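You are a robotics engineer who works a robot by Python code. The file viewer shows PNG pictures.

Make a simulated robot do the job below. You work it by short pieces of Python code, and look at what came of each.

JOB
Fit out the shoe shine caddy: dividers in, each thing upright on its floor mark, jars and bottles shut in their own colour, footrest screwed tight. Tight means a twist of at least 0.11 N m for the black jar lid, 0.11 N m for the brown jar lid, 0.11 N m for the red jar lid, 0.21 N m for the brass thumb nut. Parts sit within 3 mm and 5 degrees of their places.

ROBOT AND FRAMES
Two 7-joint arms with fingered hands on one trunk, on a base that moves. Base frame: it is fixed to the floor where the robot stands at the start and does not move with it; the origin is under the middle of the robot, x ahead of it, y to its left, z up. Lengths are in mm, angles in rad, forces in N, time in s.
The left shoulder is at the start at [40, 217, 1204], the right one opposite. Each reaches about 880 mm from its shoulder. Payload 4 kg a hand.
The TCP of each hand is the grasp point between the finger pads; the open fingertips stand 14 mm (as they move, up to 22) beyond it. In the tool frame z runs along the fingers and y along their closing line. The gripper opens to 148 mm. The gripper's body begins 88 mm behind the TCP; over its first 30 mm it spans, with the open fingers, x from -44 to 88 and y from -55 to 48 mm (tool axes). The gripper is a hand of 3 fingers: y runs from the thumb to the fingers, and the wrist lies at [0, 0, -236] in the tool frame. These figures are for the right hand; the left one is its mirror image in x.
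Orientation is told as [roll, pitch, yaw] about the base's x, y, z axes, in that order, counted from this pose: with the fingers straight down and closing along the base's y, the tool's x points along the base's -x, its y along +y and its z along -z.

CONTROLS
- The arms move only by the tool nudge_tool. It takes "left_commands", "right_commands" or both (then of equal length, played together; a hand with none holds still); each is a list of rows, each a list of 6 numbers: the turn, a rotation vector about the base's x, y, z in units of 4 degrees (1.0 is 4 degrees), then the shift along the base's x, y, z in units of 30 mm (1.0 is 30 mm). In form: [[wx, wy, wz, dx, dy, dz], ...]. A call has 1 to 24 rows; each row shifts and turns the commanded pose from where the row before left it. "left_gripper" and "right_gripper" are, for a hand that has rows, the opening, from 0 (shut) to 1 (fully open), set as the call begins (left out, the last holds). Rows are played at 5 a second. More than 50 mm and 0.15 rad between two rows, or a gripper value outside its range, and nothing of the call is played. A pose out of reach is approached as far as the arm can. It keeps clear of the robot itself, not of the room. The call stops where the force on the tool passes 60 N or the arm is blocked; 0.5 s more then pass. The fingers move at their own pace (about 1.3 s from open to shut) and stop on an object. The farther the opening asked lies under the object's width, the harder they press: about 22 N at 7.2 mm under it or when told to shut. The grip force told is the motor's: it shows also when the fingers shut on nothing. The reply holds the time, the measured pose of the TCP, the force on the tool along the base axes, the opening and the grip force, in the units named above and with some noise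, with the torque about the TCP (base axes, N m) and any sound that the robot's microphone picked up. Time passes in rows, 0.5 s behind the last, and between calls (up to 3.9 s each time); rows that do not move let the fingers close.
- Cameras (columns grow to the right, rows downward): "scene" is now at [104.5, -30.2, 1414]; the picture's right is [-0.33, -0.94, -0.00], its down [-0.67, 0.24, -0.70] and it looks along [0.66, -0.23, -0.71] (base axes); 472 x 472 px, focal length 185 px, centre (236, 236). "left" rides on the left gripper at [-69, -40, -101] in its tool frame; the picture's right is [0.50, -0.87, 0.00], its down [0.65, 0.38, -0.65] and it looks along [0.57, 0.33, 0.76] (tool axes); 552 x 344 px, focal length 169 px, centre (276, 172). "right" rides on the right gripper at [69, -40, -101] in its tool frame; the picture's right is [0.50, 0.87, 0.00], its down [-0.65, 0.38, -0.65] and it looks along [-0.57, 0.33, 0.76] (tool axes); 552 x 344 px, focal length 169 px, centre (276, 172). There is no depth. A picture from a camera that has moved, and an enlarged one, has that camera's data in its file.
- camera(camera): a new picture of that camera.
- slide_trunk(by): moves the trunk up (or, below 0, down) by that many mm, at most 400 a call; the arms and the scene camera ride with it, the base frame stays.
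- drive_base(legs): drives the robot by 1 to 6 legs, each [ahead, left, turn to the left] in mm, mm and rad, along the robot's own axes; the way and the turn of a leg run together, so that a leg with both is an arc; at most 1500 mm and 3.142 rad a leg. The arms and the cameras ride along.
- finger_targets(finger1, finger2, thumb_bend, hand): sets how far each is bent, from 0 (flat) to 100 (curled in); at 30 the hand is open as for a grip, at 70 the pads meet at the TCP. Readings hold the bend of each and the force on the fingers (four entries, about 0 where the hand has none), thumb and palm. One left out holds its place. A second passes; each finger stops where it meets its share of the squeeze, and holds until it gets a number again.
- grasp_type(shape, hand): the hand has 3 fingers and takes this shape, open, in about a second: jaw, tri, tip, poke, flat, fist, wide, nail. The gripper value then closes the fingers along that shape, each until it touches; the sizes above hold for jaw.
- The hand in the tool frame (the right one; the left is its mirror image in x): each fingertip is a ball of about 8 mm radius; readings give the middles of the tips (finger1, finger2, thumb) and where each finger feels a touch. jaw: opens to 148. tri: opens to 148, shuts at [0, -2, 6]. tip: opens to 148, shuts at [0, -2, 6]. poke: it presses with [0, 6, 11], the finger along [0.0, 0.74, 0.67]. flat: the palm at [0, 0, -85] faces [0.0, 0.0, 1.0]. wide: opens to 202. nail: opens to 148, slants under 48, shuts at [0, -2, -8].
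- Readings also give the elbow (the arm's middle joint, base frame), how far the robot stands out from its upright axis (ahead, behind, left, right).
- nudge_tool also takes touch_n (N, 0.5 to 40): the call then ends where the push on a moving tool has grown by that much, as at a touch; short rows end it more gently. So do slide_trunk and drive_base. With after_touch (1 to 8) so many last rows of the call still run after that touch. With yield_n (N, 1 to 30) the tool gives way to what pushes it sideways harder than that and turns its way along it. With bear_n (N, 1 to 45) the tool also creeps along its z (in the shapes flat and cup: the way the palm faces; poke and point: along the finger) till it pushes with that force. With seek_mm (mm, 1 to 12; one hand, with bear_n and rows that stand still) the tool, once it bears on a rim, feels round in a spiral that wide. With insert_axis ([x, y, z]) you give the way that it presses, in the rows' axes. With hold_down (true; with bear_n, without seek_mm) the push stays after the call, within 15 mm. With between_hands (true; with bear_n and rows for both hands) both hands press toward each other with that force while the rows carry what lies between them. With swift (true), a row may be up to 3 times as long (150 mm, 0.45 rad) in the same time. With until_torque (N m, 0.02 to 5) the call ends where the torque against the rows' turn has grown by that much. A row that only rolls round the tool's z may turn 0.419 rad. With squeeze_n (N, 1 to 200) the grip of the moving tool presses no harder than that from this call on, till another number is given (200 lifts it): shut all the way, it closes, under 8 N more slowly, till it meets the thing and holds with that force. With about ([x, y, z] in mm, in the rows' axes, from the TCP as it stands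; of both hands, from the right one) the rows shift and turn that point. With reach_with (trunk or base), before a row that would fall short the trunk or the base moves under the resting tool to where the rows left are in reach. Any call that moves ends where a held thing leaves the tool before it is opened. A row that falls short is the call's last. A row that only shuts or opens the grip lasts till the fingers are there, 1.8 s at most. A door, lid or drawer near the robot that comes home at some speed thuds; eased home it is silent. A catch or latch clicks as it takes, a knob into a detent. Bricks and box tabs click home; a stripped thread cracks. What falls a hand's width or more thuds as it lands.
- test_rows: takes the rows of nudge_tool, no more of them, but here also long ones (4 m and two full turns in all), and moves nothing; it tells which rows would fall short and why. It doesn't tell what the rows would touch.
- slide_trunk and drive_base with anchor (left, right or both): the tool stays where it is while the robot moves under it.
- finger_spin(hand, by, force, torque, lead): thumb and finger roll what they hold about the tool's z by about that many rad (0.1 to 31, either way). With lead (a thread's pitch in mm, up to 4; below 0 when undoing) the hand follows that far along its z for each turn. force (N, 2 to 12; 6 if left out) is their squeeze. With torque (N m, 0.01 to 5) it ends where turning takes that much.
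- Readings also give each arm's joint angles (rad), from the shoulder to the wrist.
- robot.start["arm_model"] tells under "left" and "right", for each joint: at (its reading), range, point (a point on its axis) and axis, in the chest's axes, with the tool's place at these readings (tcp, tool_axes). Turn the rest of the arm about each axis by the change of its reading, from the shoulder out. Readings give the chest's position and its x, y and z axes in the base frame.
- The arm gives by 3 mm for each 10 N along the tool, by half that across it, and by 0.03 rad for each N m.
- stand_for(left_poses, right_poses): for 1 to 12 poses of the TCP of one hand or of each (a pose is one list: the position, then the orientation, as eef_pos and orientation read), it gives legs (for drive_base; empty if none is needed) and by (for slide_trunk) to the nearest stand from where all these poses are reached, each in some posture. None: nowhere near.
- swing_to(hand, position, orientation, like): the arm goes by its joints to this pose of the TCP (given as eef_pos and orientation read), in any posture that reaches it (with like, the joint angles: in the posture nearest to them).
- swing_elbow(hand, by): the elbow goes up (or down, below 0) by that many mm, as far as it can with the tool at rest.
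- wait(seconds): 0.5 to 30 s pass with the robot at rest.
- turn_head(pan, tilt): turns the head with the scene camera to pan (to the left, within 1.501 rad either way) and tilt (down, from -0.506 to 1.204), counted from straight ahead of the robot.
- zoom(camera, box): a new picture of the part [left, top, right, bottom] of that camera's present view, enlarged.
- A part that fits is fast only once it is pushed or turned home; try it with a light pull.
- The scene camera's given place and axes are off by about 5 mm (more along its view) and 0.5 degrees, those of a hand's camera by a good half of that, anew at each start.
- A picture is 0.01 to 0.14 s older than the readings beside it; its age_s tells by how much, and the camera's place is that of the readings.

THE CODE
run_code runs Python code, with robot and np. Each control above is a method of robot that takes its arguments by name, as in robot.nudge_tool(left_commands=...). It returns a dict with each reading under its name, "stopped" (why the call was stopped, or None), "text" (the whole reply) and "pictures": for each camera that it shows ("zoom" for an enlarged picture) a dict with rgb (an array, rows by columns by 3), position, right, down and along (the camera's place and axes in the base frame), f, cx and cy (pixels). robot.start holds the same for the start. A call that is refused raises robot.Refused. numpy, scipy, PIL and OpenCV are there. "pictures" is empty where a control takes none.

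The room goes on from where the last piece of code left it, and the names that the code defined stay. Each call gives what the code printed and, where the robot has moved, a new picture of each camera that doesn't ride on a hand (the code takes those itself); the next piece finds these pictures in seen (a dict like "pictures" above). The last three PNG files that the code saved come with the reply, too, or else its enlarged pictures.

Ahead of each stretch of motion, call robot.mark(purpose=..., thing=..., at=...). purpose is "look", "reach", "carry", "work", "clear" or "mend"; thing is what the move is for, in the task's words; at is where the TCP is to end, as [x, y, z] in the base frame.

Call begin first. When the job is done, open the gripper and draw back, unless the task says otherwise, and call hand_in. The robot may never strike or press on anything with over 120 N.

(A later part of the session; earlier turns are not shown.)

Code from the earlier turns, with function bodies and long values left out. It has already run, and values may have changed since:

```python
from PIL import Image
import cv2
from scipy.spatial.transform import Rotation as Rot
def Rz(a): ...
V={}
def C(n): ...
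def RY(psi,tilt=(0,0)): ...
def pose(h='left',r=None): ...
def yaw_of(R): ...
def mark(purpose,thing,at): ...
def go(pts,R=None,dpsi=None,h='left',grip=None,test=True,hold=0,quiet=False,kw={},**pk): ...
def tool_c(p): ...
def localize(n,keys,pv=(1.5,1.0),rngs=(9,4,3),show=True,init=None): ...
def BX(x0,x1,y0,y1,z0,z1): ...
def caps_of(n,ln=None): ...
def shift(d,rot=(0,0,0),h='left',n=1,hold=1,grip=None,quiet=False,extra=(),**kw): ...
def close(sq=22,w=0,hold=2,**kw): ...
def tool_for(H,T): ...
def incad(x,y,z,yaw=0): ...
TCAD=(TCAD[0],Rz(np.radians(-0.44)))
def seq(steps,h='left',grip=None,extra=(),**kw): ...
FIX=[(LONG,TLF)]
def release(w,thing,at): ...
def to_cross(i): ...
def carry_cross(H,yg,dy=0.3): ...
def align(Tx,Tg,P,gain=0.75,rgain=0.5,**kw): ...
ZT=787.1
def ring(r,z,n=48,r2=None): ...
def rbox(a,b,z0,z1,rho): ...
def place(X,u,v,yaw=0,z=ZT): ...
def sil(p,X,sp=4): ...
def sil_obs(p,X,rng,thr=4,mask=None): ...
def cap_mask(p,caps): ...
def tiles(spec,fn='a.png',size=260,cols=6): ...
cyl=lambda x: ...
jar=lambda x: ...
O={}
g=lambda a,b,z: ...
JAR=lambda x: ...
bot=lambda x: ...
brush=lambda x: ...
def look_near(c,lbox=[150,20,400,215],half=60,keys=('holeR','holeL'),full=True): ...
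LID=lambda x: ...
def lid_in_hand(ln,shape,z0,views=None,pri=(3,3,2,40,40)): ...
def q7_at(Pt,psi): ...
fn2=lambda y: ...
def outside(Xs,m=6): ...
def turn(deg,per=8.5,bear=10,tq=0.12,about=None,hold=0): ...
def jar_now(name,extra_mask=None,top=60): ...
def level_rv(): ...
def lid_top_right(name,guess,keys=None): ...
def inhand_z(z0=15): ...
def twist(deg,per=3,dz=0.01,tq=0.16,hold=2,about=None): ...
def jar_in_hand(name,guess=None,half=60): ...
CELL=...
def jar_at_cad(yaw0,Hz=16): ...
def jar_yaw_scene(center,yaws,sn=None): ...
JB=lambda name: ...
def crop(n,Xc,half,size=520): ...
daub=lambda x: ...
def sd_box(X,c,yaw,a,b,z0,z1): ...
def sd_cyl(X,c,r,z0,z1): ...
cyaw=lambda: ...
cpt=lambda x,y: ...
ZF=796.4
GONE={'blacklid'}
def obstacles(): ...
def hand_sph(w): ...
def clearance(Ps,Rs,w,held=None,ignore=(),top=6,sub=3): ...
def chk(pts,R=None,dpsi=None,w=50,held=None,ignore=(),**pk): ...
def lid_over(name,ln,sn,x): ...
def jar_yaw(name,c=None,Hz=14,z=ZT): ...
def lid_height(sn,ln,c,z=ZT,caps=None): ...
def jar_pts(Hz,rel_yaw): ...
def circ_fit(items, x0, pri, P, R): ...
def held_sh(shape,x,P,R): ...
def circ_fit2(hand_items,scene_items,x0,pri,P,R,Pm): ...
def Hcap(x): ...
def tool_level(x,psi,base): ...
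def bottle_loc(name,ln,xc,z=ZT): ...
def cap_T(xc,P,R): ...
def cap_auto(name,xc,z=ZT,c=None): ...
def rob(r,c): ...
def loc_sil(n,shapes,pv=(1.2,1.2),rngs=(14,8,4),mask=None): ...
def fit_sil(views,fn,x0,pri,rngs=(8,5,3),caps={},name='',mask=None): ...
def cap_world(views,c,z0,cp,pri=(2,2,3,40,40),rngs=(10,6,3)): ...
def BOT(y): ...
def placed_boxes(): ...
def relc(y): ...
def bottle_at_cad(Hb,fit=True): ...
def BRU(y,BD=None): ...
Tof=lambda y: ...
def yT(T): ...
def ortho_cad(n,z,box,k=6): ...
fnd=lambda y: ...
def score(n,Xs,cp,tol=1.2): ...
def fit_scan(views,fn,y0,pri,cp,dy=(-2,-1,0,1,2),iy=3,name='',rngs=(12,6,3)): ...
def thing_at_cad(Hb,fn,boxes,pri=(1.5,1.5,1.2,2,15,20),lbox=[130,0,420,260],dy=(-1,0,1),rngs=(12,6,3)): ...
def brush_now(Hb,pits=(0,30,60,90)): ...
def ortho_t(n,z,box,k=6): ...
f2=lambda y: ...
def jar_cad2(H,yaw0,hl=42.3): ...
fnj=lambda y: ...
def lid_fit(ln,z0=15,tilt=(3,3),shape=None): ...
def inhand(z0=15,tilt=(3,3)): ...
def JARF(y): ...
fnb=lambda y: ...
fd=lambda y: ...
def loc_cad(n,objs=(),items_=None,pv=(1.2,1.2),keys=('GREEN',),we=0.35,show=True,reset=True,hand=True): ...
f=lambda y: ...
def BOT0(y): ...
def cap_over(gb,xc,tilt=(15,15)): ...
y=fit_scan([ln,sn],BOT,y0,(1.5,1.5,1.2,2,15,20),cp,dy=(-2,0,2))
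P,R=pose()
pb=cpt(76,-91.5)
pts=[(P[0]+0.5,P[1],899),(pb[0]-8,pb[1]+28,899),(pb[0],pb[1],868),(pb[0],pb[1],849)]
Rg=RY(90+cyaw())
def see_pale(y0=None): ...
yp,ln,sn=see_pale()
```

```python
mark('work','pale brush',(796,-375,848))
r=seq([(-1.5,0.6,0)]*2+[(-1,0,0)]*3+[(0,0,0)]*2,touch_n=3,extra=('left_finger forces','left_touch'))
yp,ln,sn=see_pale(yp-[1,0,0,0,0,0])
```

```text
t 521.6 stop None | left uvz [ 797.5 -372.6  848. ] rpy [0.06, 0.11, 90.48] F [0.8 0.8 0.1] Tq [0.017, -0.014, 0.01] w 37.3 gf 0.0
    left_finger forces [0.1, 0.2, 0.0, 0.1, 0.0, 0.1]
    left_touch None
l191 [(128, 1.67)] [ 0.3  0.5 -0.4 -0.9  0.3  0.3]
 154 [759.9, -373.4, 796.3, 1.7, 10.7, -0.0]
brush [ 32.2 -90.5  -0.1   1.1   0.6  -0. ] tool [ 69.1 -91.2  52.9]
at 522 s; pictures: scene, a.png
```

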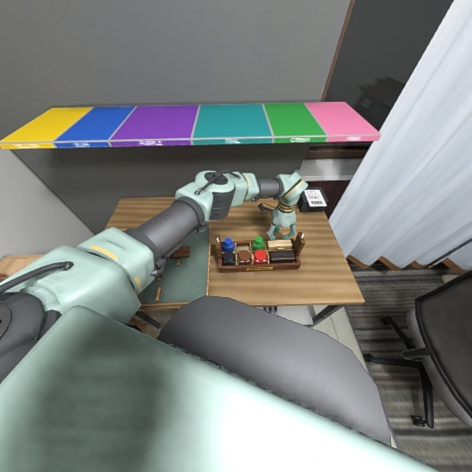

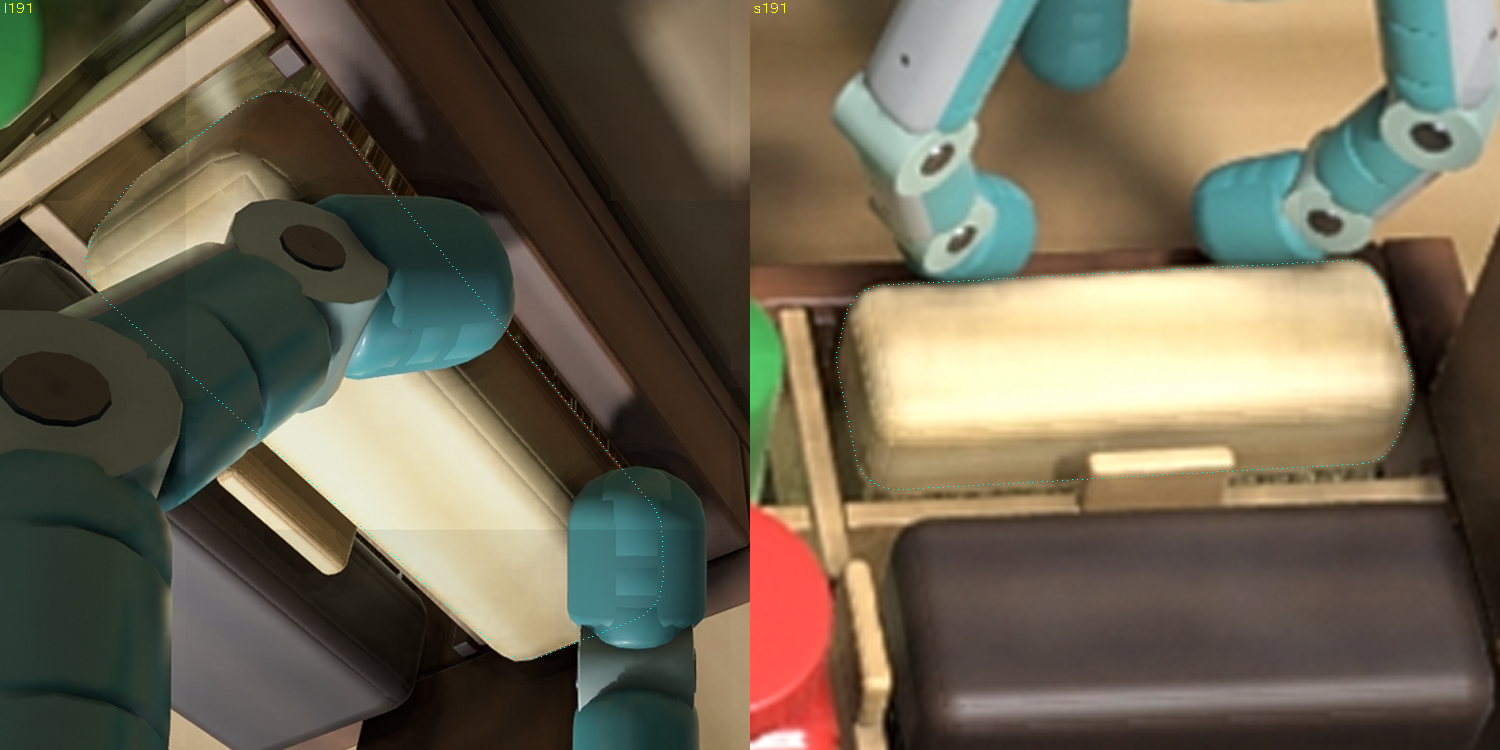

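```python
r=seq([(-0.8,-0.2,0)]*2+[(0,0,0)]*2,touch_n=3,extra=('left_finger forces','left_touch'))
yp,ln,sn=see_pale(yp-[1,0,0,0,0,0])
```

```text
t 522.6 stop None | left uvz [ 796.1 -374.1  849.6] rpy [0.17, 0.11, 90.48] F [ 0.9  0.1 -0.2] Tq [0.024, 0.021, -0.01] w 37.8 gf 0.1
    left_finger forces [0.0, 0.2, 0.0, 0.0, 0.1, 0.0]
    left_touch None
l192 [(105, 0.83)] [-0.   0.1  0.2 -0.5 -0.   0.4]
 146 [758.7, -373.7, 796.2, 0.9, 15.6, 2.7]
brush [ 31.  -90.8  -0.3   0.3   0.9   0.2] tool [ 68.  -92.3  52.7]
at 523 s; pictures: scene, a.png
```

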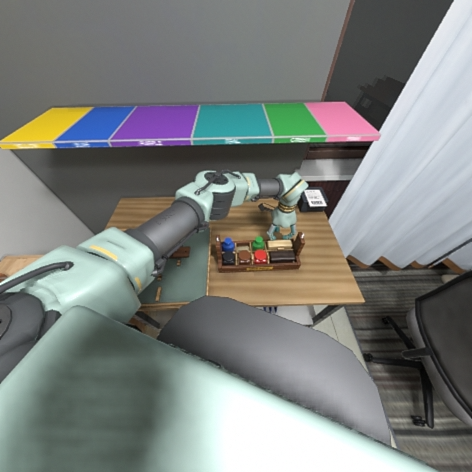

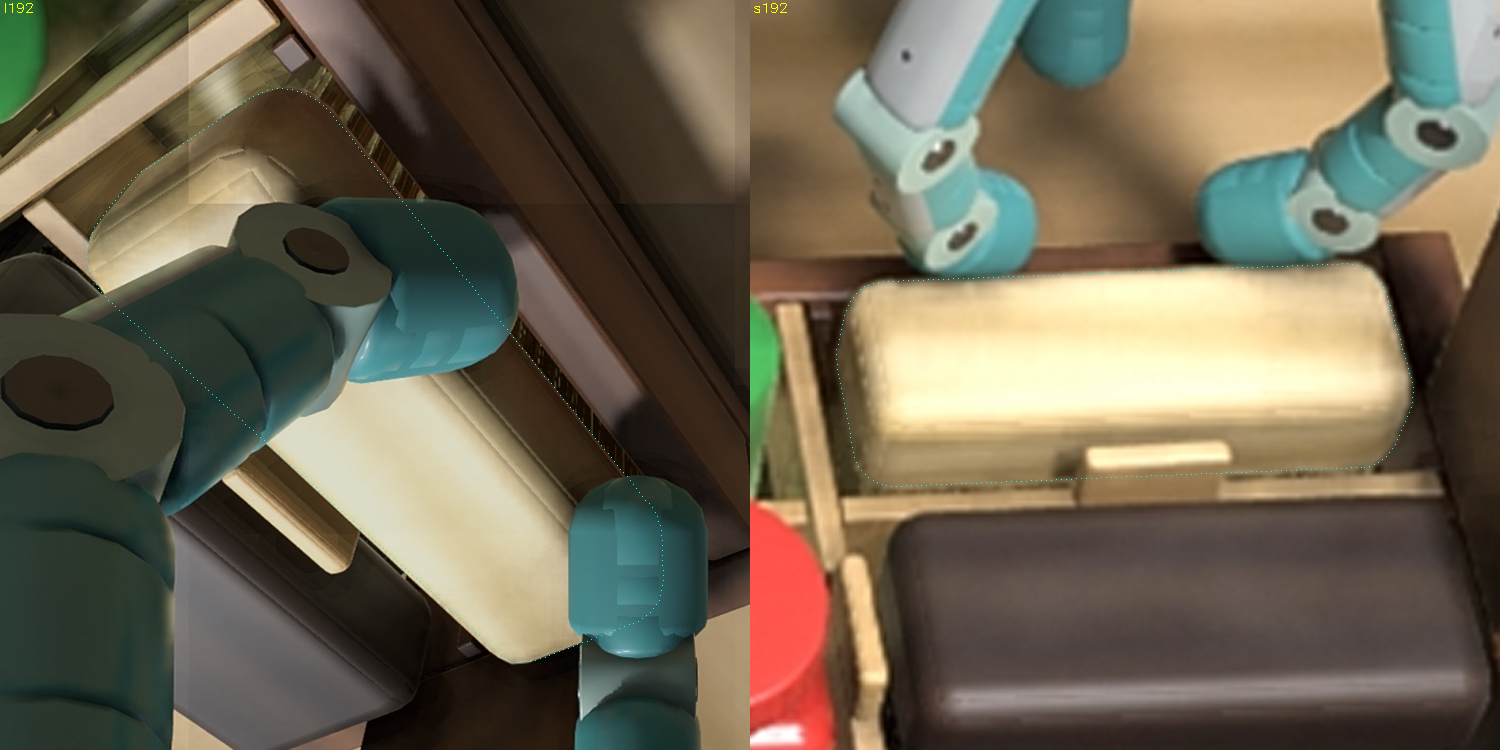

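```python
O['pale_cad']=yp.copy()
O['daub'][:3]=[846.0,87.6,14.0]
P,R=pose();Dc=np.array(O['daub'][:2]);a=np.radians(103);pre=Dc-36*np.array([np.cos(a),np.sin(a)]);print(pre)
pts=[(P[0]+22,P[1]+4,858),(836,-250,866),(856,0,864),(pre[0],pre[1],858)]
Rg=RY(133)
chk(pts,Rg,w=52,rad=30,rot_span=(0.1,0.8),step=42)
print(q7_at((846,87,857),133),q7_at((757,-226,866),30))
```

```text
[854.1  52.5]
clear: [('pale', -5.1, [796, -374, 850]), ('post-1', 3.1, [796, -374, 850]), ('caddy', 8.7, [796, -374, 850]), ('greenb', 15.2, [824, -331, 861]), ('daub', 15.5, [854, 53, 858]), ('blueb', 21.8, [840, -202, 866])] 13 rows
([1.31, 1.09, -1.74, 1.4, -2.01, 1.37, 1.08], np.float64(0.0)) ([1.47, 0.49, -1.93, 1.55, -2.05, 1.38, 0.05], np.float64(0.0))
at 523 s; pictures: none, as the robot has not moved
```

```python
chk(pts,Rg,w=37,rad=30,rot_span=(0.1,0.8),step=42)
mark('reach','dauber',(Dc[0],Dc[1],857))
go(pts,Rg,rad=30,rot_span=(0.1,0.8),step=42,hold=1)
ln,sn=look_near((846,88,840),lbox=[0,0,552,344],full=True)
localize(sn,('holeR','holeL'))
im=V[ln]['rgb'];Image.fromarray(cv2.resize(im,(1500,int(1500*im.shape[0]/im.shape[1])),interpolation=cv2.INTER_AREA)).save('a.png')
```

```text
clear: [('pale', -1.5, [796, -374, 850]), ('post-1', 6.7, [796, -374, 850]), ('caddy', 8.7, [796, -374, 850]), ('daub', 12.8, [854, 53, 858]), ('greenb', 18.6, [824, -331, 861]), ('shelf', 25.2, [853, -33, 864])] 13 rows
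t 526.2 stop None | left uvz [853.5  54.6 858.5] rpy [0.0, 0.0, 133.17] F [-0.1 -0.2 -0.3] Tq [-0.004, 0.009, 0.03] w 38.0 gf 0.0
s193 {'holeR': 24, 'holeL': 24} rms 0.35 [-0.1 -0.   0.3  0.   0.1 -0.1]
at 526 s; pictures: scene, a.png
```

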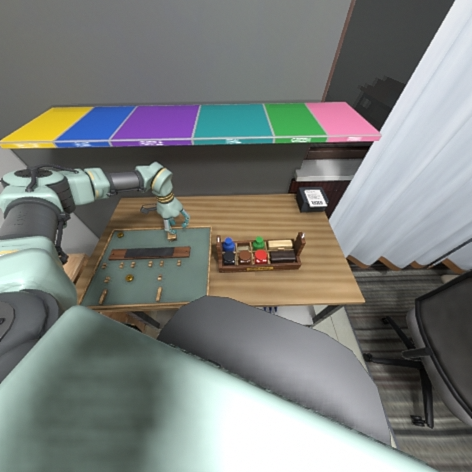

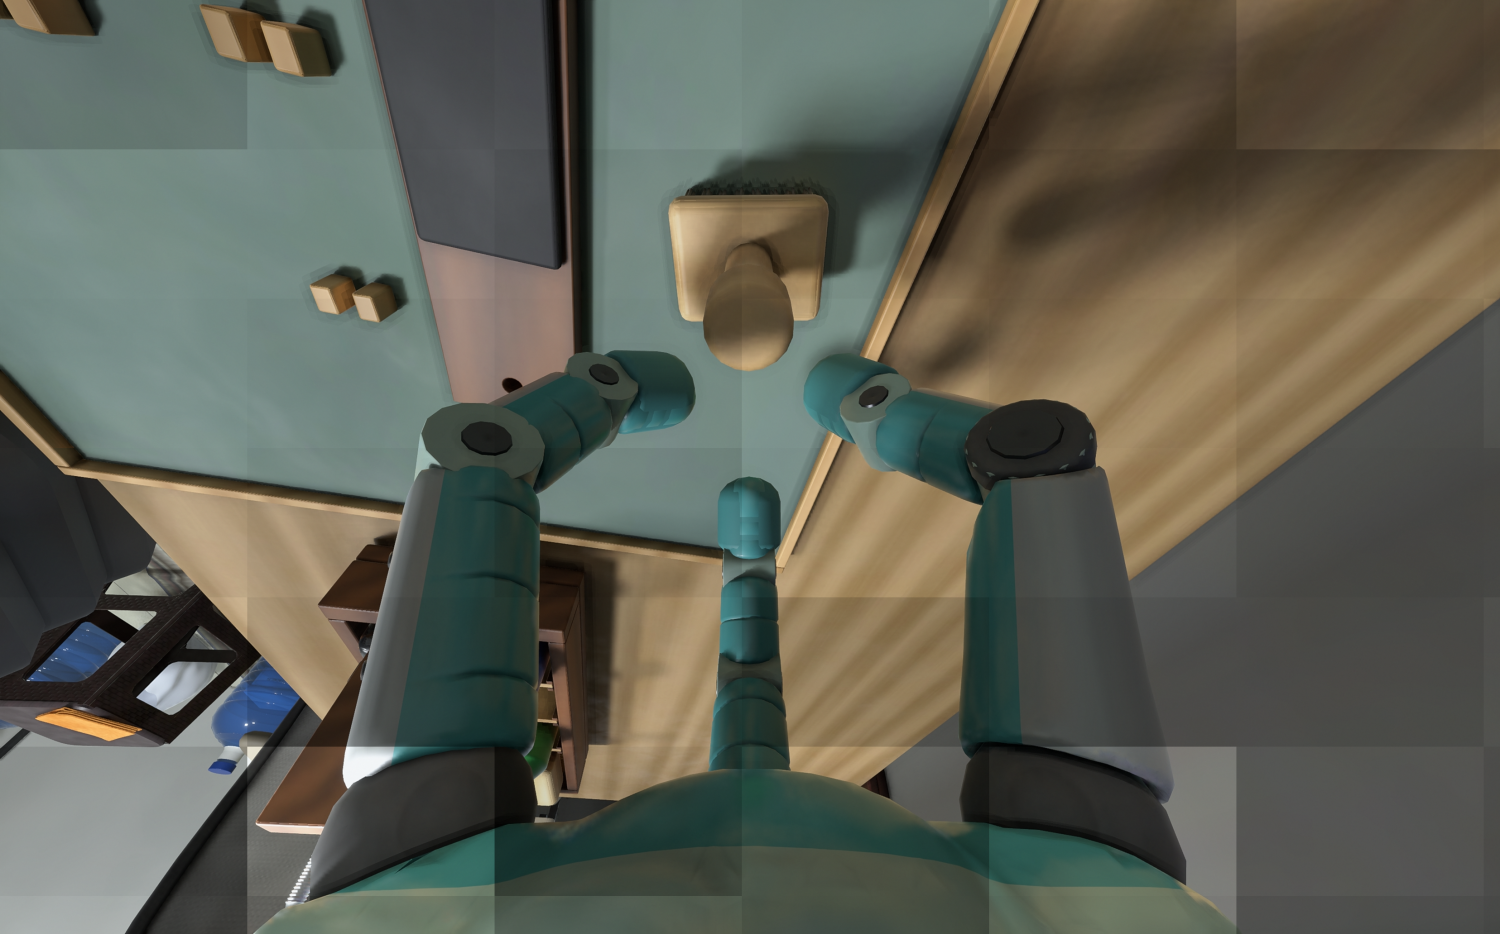

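```python
DD=list(O['daub'][3:])
def DAU(y):
    Rt=Rot.from_rotvec([y[4]/1000,y[5]/1000,0]).as_matrix()@Rz(np.radians(y[3]));return [(X-[0,0,ZT])@Rt.T+y[:3] for X in daub([0,0,0,*DD])]
cp=caps_of(ln)
y0=np.r_[Dc,ZT,14,0,0]
yd=fit_scan([ln,sn],DAU,y0,(3,3,.3,2,2,2),cp,dy=(-3,-2,-1,0,1,2,3));P,R=tool_c(C(ln));print(P)
tiles([(ln,DAU(yd)),(sn,DAU(yd))],size=750,cols=2)
q=crop(ln,(788,75,795),18,900);Image.fromarray(q['rgb']).save('b.png');qq=q
```

```text
186 [846.0, 87.7, 788.9, 14.6, 8.9, 1.8]
[854.1  52.5 859. ]
at 526 s; pictures: a.png, b.png
```

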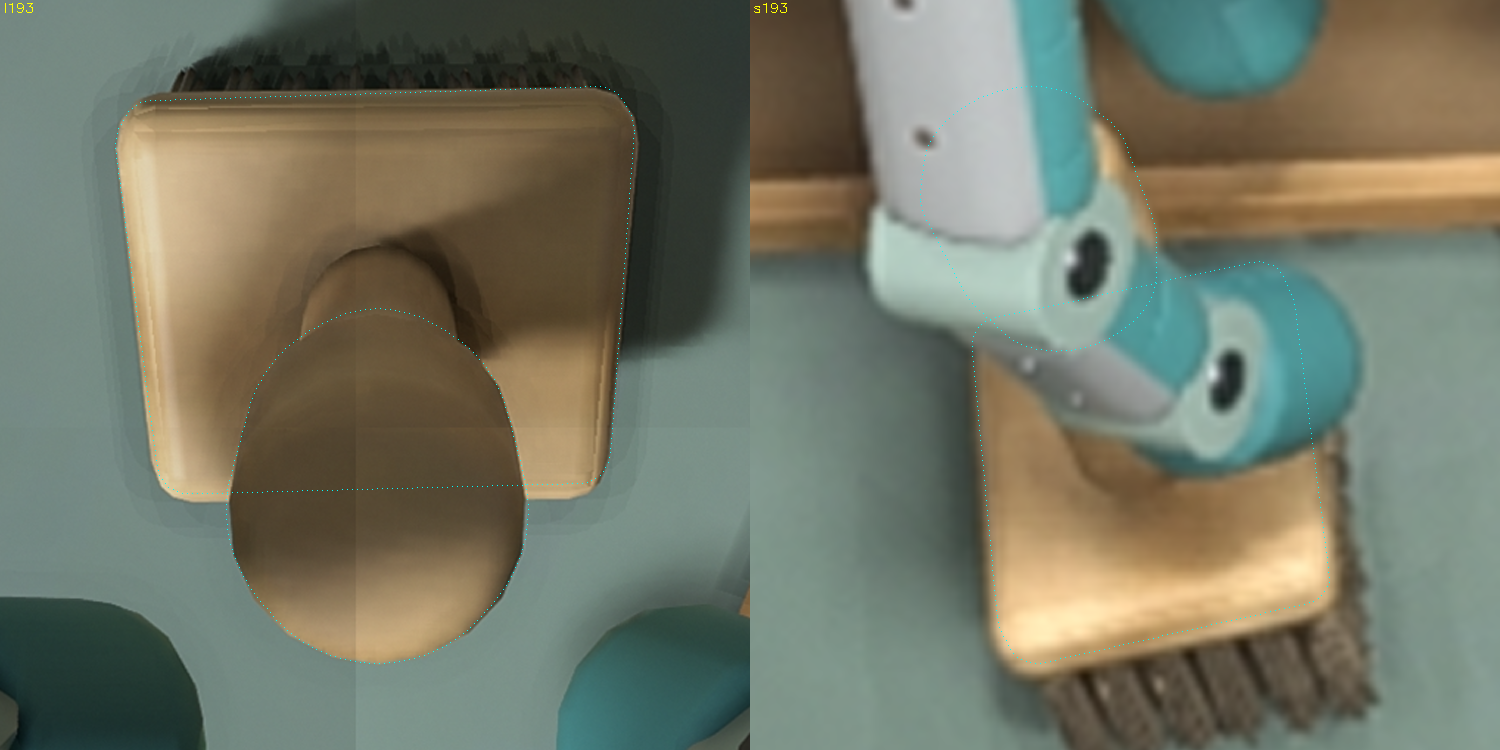

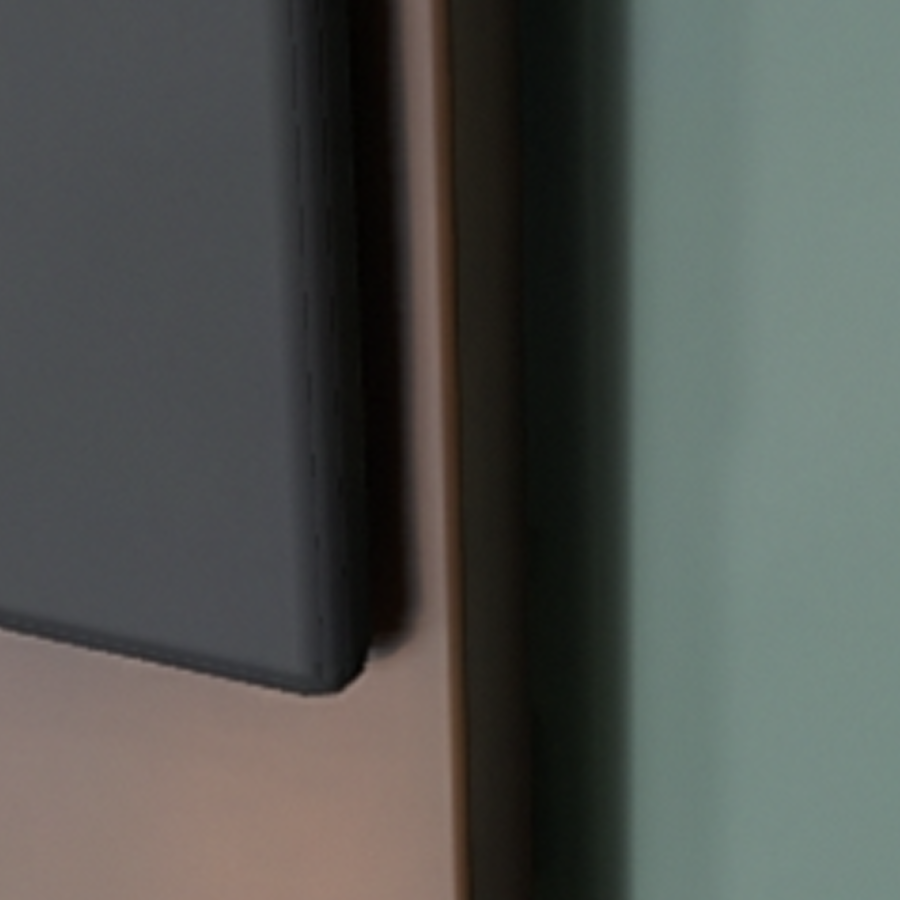

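```python
localize('s190',('holeR','holeL'))
x=np.r_[846,87.6,14,DD]
for it in range(2):
    x=fit_sil([ln,'s190'],daub,x,[2,2,2,2,2,1.5,1.5,1,2],rngs=(20,12,6,3),caps={ln:cp},name='daub')
tiles([(ln,daub(x)),('s190',daub(x))],size=750,cols=2)
```

```text
s190 {'holeR': 24} rms 0.24 [-0.1 -0.1 -0.  -0.   0.  -0. ]
daub [846.3, 86.6, 14.1, 45.4, 34.8, 19.5, 30.5, 10.6, 78.8] med 0.5 341
daub [846.3, 86.7, 14.1, 45.4, 34.8, 19.6, 30.7, 10.6, 78.9] med 0.46 345
at 526 s; pictures: a.png
```

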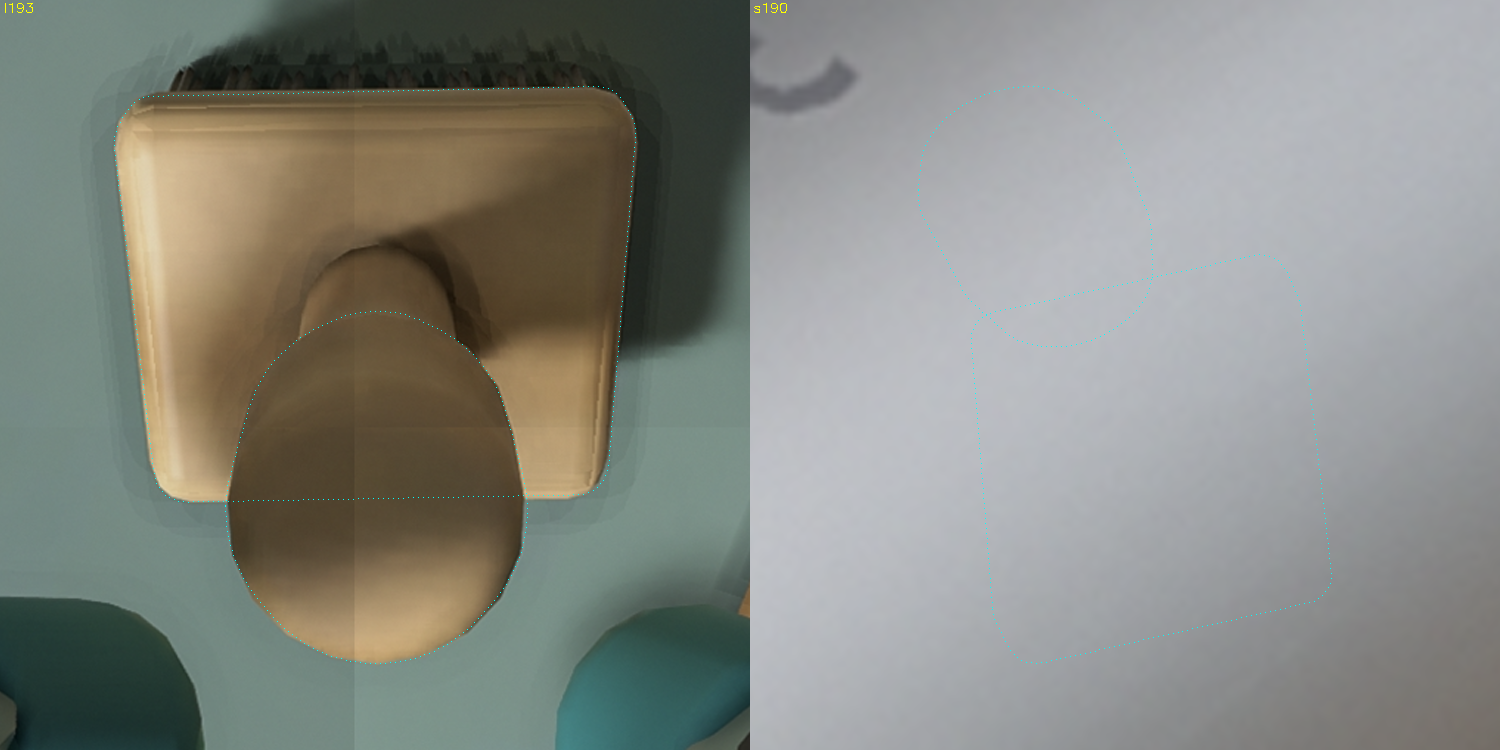

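```python
localize('s189',('holeR','holeL'))
x=np.r_[846,87.6,14,DD]
for it in range(2):
    x=fit_sil([ln,'s189'],daub,x,[2,2,2,2,2,1.5,1.5,1,2],rngs=(20,12,6,3) if it==0 else (6,3),caps={ln:cp},name='daub')
tiles([(ln,daub(x)),('s189',daub(x))],size=750,cols=2)
```

```text
s189 {'holeR': 24} rms 0.4 [-0.1 -0.  -0.  -0.   0.1 -0. ]
daub [846.2, 87.0, 13.7, 45.3, 34.1, 20.3, 30.9, 10.5, 79.8] med 0.59 420
daub [846.2, 87.1, 14.2, 45.0, 34.3, 20.1, 32.1, 10.5, 79.9] med 0.65 469
at 526 s; pictures: a.png
```

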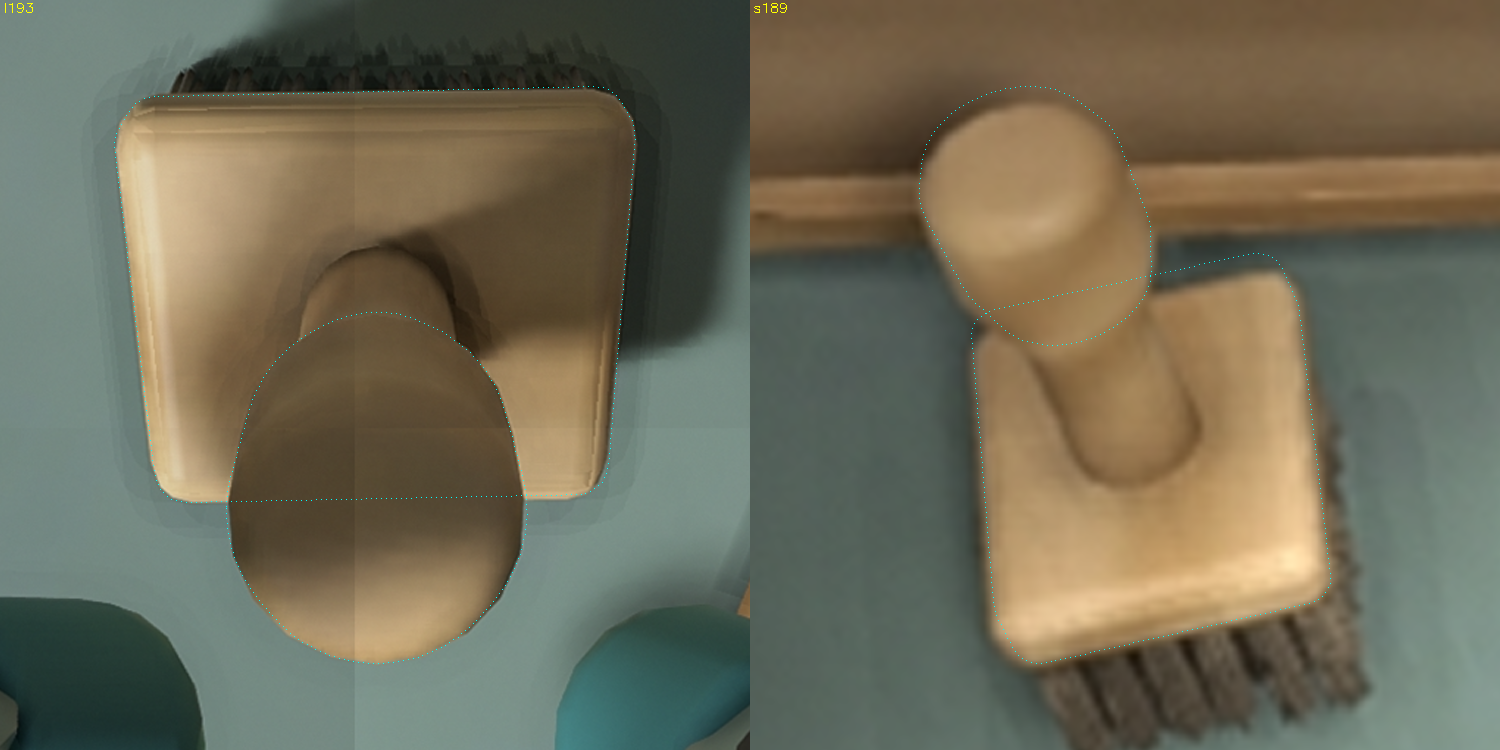

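```python
DD=[45.4,34.8,19.6,30.0,10.5,77.8];O['daub']=np.r_[846.2,86.6,13.6,DD]
P,R=pose();d=np.array([846.2,86.6,856.3])-np.array([854.0,53.0,858.8])
mark('reach','dauber',(846.2,86.6,856.3))
r=seq([tuple(d*f) for f in(0.2,0.35,0.3,0.15)]+[(0,0,0)],grip=44)
ln,sn=look_near((846,88,840),lbox=[190,30,370,215],full=False)
cp=caps_of(ln);yd=fit_scan([ln],DAU,np.r_[846.2,86.6,ZT,13.6,0,0],(3,3,.3,2,1,1),cp,dy=(-1,0,1));P,R=tool_c(C(ln));print(P,yd[:3]-P)
tiles([(ln,DAU(yd)),(sn,DAU(yd))],size=750,cols=2)
```

```text
t 527.7 stop None | left uvz [847.4  85.3 854.9] rpy [0.0, 0.0, 133.11] F [ 0.   0.4 -0.6] Tq [0.014, 0.017, 0.02] w 45.5 gf 0.2
 211 [846.5, 87.6, 787.3, 13.2, 0.6, 0.2]
[847.5  84.3 854.7] [ -1.    3.2 -67.4]
at 528 s; pictures: scene, a.png
```

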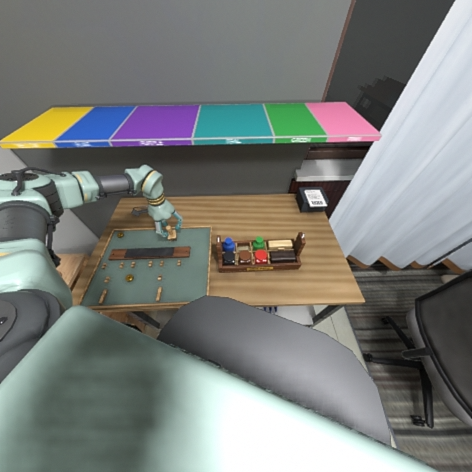

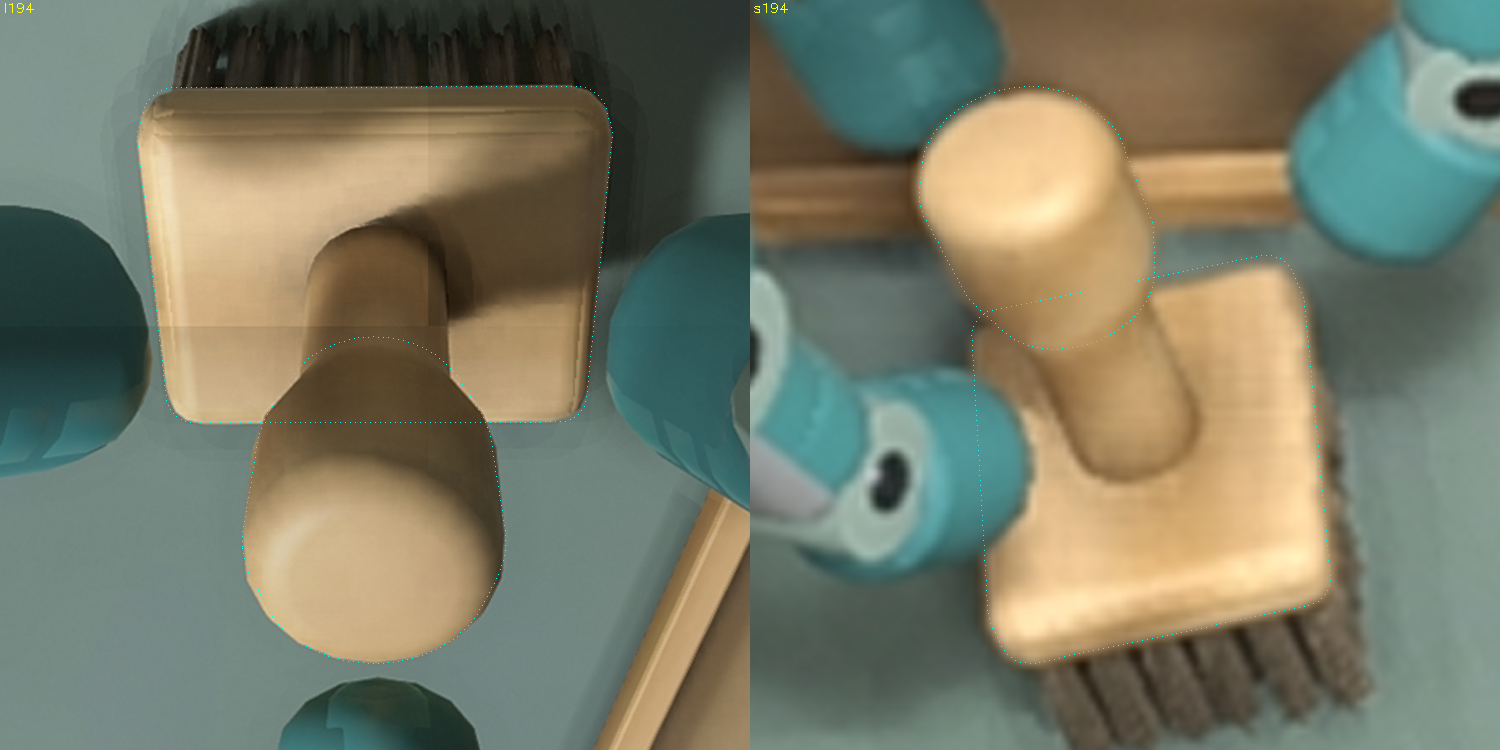

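```python
shift((-0.8,2.2,3.3),n=2,hold=1,grip=32)
close(20)
mark('carry','dauber',(757,-226,866))
r=seq([(0,0,4),(-1,-2,7),(-1,-3,4),(0,0,0),(0,0,0),(0,0,0)],extra=('left_mean force','left_finger forces','left_touch'))
ln,sn=look_near((846,84,850),lbox=[190,30,370,215],full=True);localize(sn,('holeR','holeL'))
cp=caps_of(ln);P,R=tool_c(C(ln));yd=fit_scan([ln],DAU,np.r_[P[0],P[1]+1,P[2]-70,13.6,0,0],(2,2,1.5,2,40,40),cp,dy=(-4,-2,0,2,4));print(P,yd[:3]-P)
tiles([(ln,DAU(yd)),(sn,DAU(yd))],size=750,cols=2)
```

```text
t 528.9 stop None | left uvz [845.8  87.1 858.2] rpy [0.0, 0.0, 133.11] F [-0.7  0.  -1. ] Tq [0.012, 0.049, -0.02] w 32.6 gf 0.0
t 530.4 stop None | left uvz [845.8  87.1 858.1] rpy [0.0, 0.0, 133.11] F [-0.8 -0.1 -0.1] Tq [0.021, -0.024, 0.01] w 19.2 gf 20.1
    left_fingertips [[-12.8, 8.0, 4.9], [12.8, 8.2, 5.4], [0.4, -14.9, 4.5]]
    left_finger forces [16.2, 16.5, 0.0, 0.0, 17.1, 0.1]
    left_bend [67.0, 67.0, 65.0]
t 531.7 stop None | left uvz [844.   83.8 872.5] rpy [0.0, 0.0, 133.17] F [0.1 0.1 0.6] Tq [-0.005, -0.013, -0.01] w 19.2 gf 20.3
    left_mean force [-0.27, 0.14, -0.28]
    left_finger forces [16.3, 16.5, 0.0, 0.0, 17.1, 0.1]
    left_touch [[-9.3, 4.7, 5.6], [8.5, 4.8, 5.0], [-0.3, -10.7, 5.2]]
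s195 {'holeR': 24, 'holeL': 24} rms 0.35 [-0.2 -0.1  0.3  0.1  0.1 -0.2]
 148 [844.8, 84.3, 802.4, 14.5, 33.0, 12.2]
[845.   83.2 872.2] [ -0.1   1.1 -69.9]
at 532 s; pictures: scene, a.png
```

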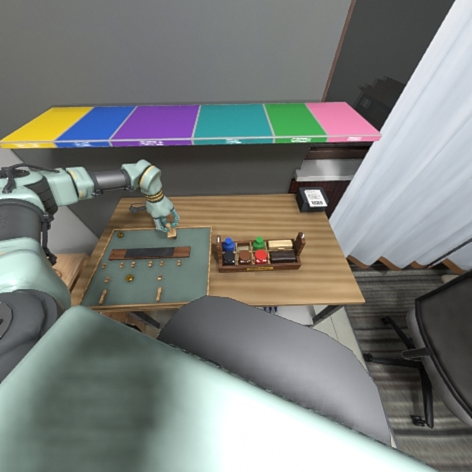

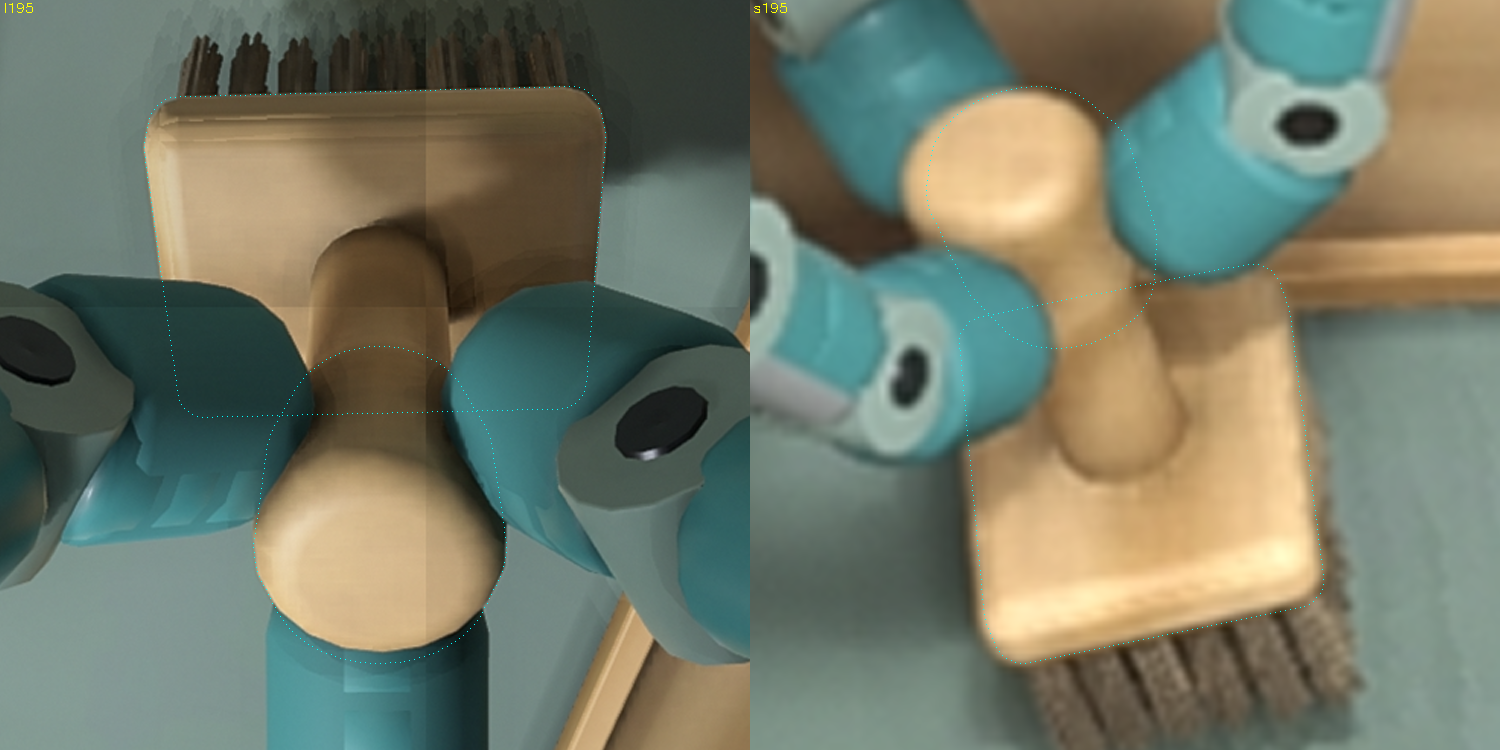

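```python
yd=fit_sil([ln,sn],DAU,np.r_[P[0],P[1]+1,P[2]-69.9,14.5,0,0],(2,2,1.5,1,12,12),rngs=(6,4,3),caps={ln:cp,sn:cp});print(yd[:3]-P)
tiles([(ln,DAU(yd)),(sn,DAU(yd))],size=750,cols=2)
Td=Tof(yd);Hd=(R.T@(Td[0]-P),R.T@Td[1]);print(Hd[0])
Tg=incad(*CELL['DAUB'],36,-90);Pg,Rg=tool_for(Hd,Tg);print(Pg,yaw_of(Rg))
held=np.r_[rbox(45.4,34.8,0,30,3)[::7]]@Hd[1].T+Hd[0]
pts=[(838,20,876),(826,-60,895),(820,-205,910),(Pg[0]+30,Pg[1],909),(Pg[0],Pg[1],906)]
chk(pts,Rg,w=20,held=held,ignore=('daub',),rad=25,rot_span=(0.1,0.75),step=42)
```

```text
[844.9, 83.6, 803.0, 14.5, -0.2, 7.0] med 0.22 206
[ -0.    0.4 -69.3]
[-0.  -0.3 69.3]
[ 756.6 -225.9  901.7] 29.279419364052245
clear: [('caddy', 10.3, [757, -226, 906]), ('brown', 15.9, [757, -226, 906]), ('greenb', 16.1, [771, -226, 907]), ('blueb', 16.2, [771, -226, 907]), ('shelf', 21.4, [823, -124, 902]), ('rim', 25.4, [844, 84, 872])] 24 rows
at 532 s; pictures: a.png
```

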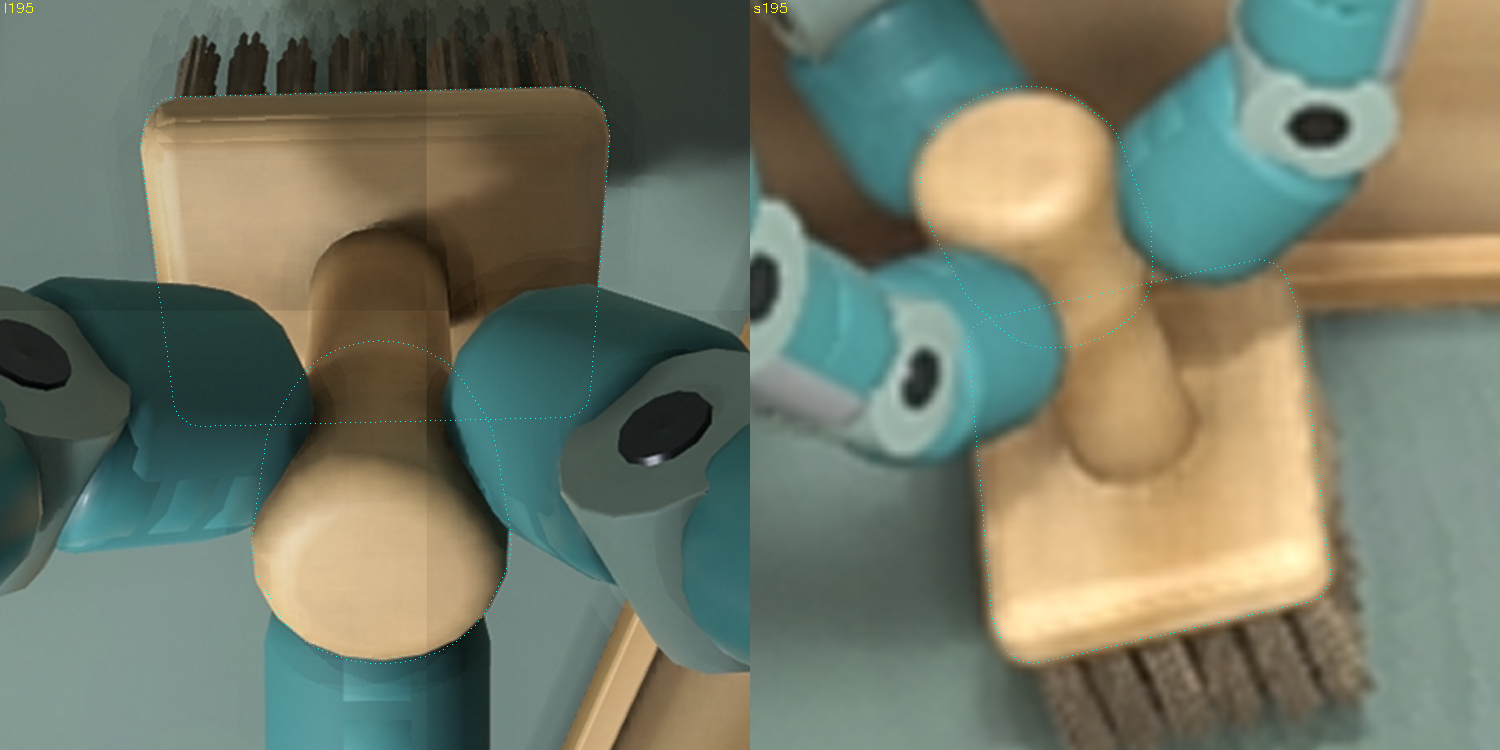

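```python
mark('carry','dauber',(Pg[0],Pg[1],866))
pts[-1]=(Pg[0],Pg[1],904)
go(pts,Rg,rad=25,rot_span=(0.03,0.85),step=42,hold=1)
def see_daub(dy=(-2,0,2)):
    ln,sn=look_near((757,-226,860),lbox=[130,0,420,230],full=True)
    P,R=tool_c(C(ln));T=(P+R@Hd[0],R@Hd[1])
    loc_cad(ln,[([BX(-23,23,-17.5,17.5,0,30),BX(-10.5,10.5,-10.5,10.5,30,78)],T)]+placed_boxes()+FIX,keys=());cp=caps_of(ln)
    P,R=tool_c(C(ln));T=(P+R@Hd[0],R@Hd[1]);y0=yT(T);print('by hand',relc(y0))
    y=fit_scan([ln,sn],DAU,y0,(1.5,1.5,1.2,2,10,10),cp,dy=dy,rngs=(8,5,3));print('fit',relc(y))
    tiles([(ln,DAU(y)),(sn,DAU(y))],size=750,cols=2);return y,P,R,ln,sn
yd,P,R,ln,sn=see_daub()
```

```text
t 536.7 stop None | left uvz [ 756.2 -226.   902.7] rpy [-0.34, 0.0, 29.12] F [-0.2  0.6 -0.1] Tq [-0.022, 0.001, -0.03] w 19.2 gf 20.1
l196 [(8, 0.54), (275, 1.18)] [ 0.   0.2 -0.  -0.4  1.3 -0.1]
by hand [ 29.9  56.8  39.8 -90.1   0.1  -0.1]
 163 [756.7, -226.4, 835.8, -88.8, 0.7, -28.2]
fit [ 30.5  56.6  39.4 -89.4   0.   -1.6]
at 537 s; pictures: scene, a.png
```

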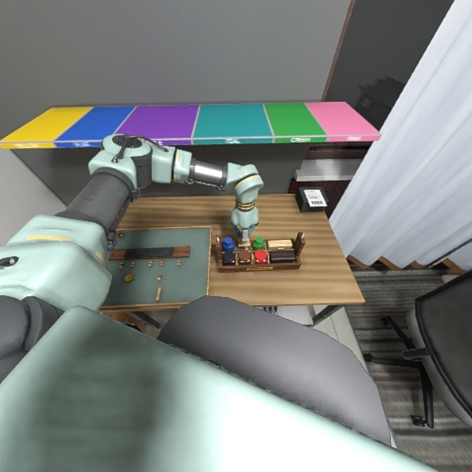

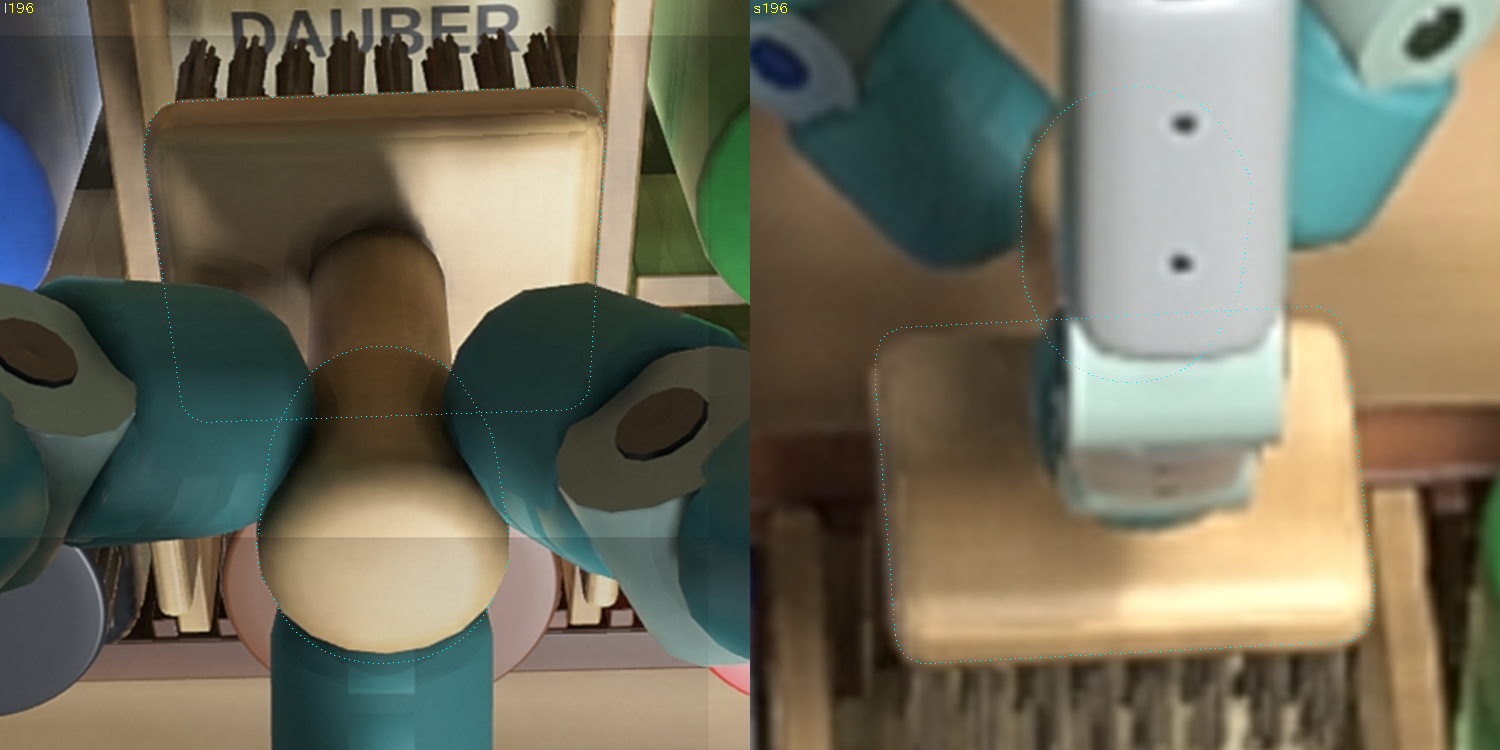

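```python
r=seq([(0.2,0,-6,0,0,-0.2),(0.2,0,-11,0,0,-0.2),(0,0,-11),(0,0,-6),(0,0,0)])
yd,P,R,ln,sn=see_daub()
```

```text
t 538.0 stop None | left uvz [ 757.4 -225.7  868.6] rpy [-0.17, -0.06, 28.71] F [ 0.1 -0.1 -0.6] Tq [-0.021, 0.024, -0.02] w 19.2 gf 20.6
l197 [(202, 0.96)] [-0.6 -0.6  1.8 -1.6  0.9  0.3]
by hand [ 30.   57.5   3.5 -90.5   0.2  -0. ]
 141 [757.0, -225.1, 800.0, -90.7, 9.9, -25.5]
fit [ 30.8  57.9   3.5 -91.2   0.6  -1.5]
at 538 s; pictures: scene, a.png
```

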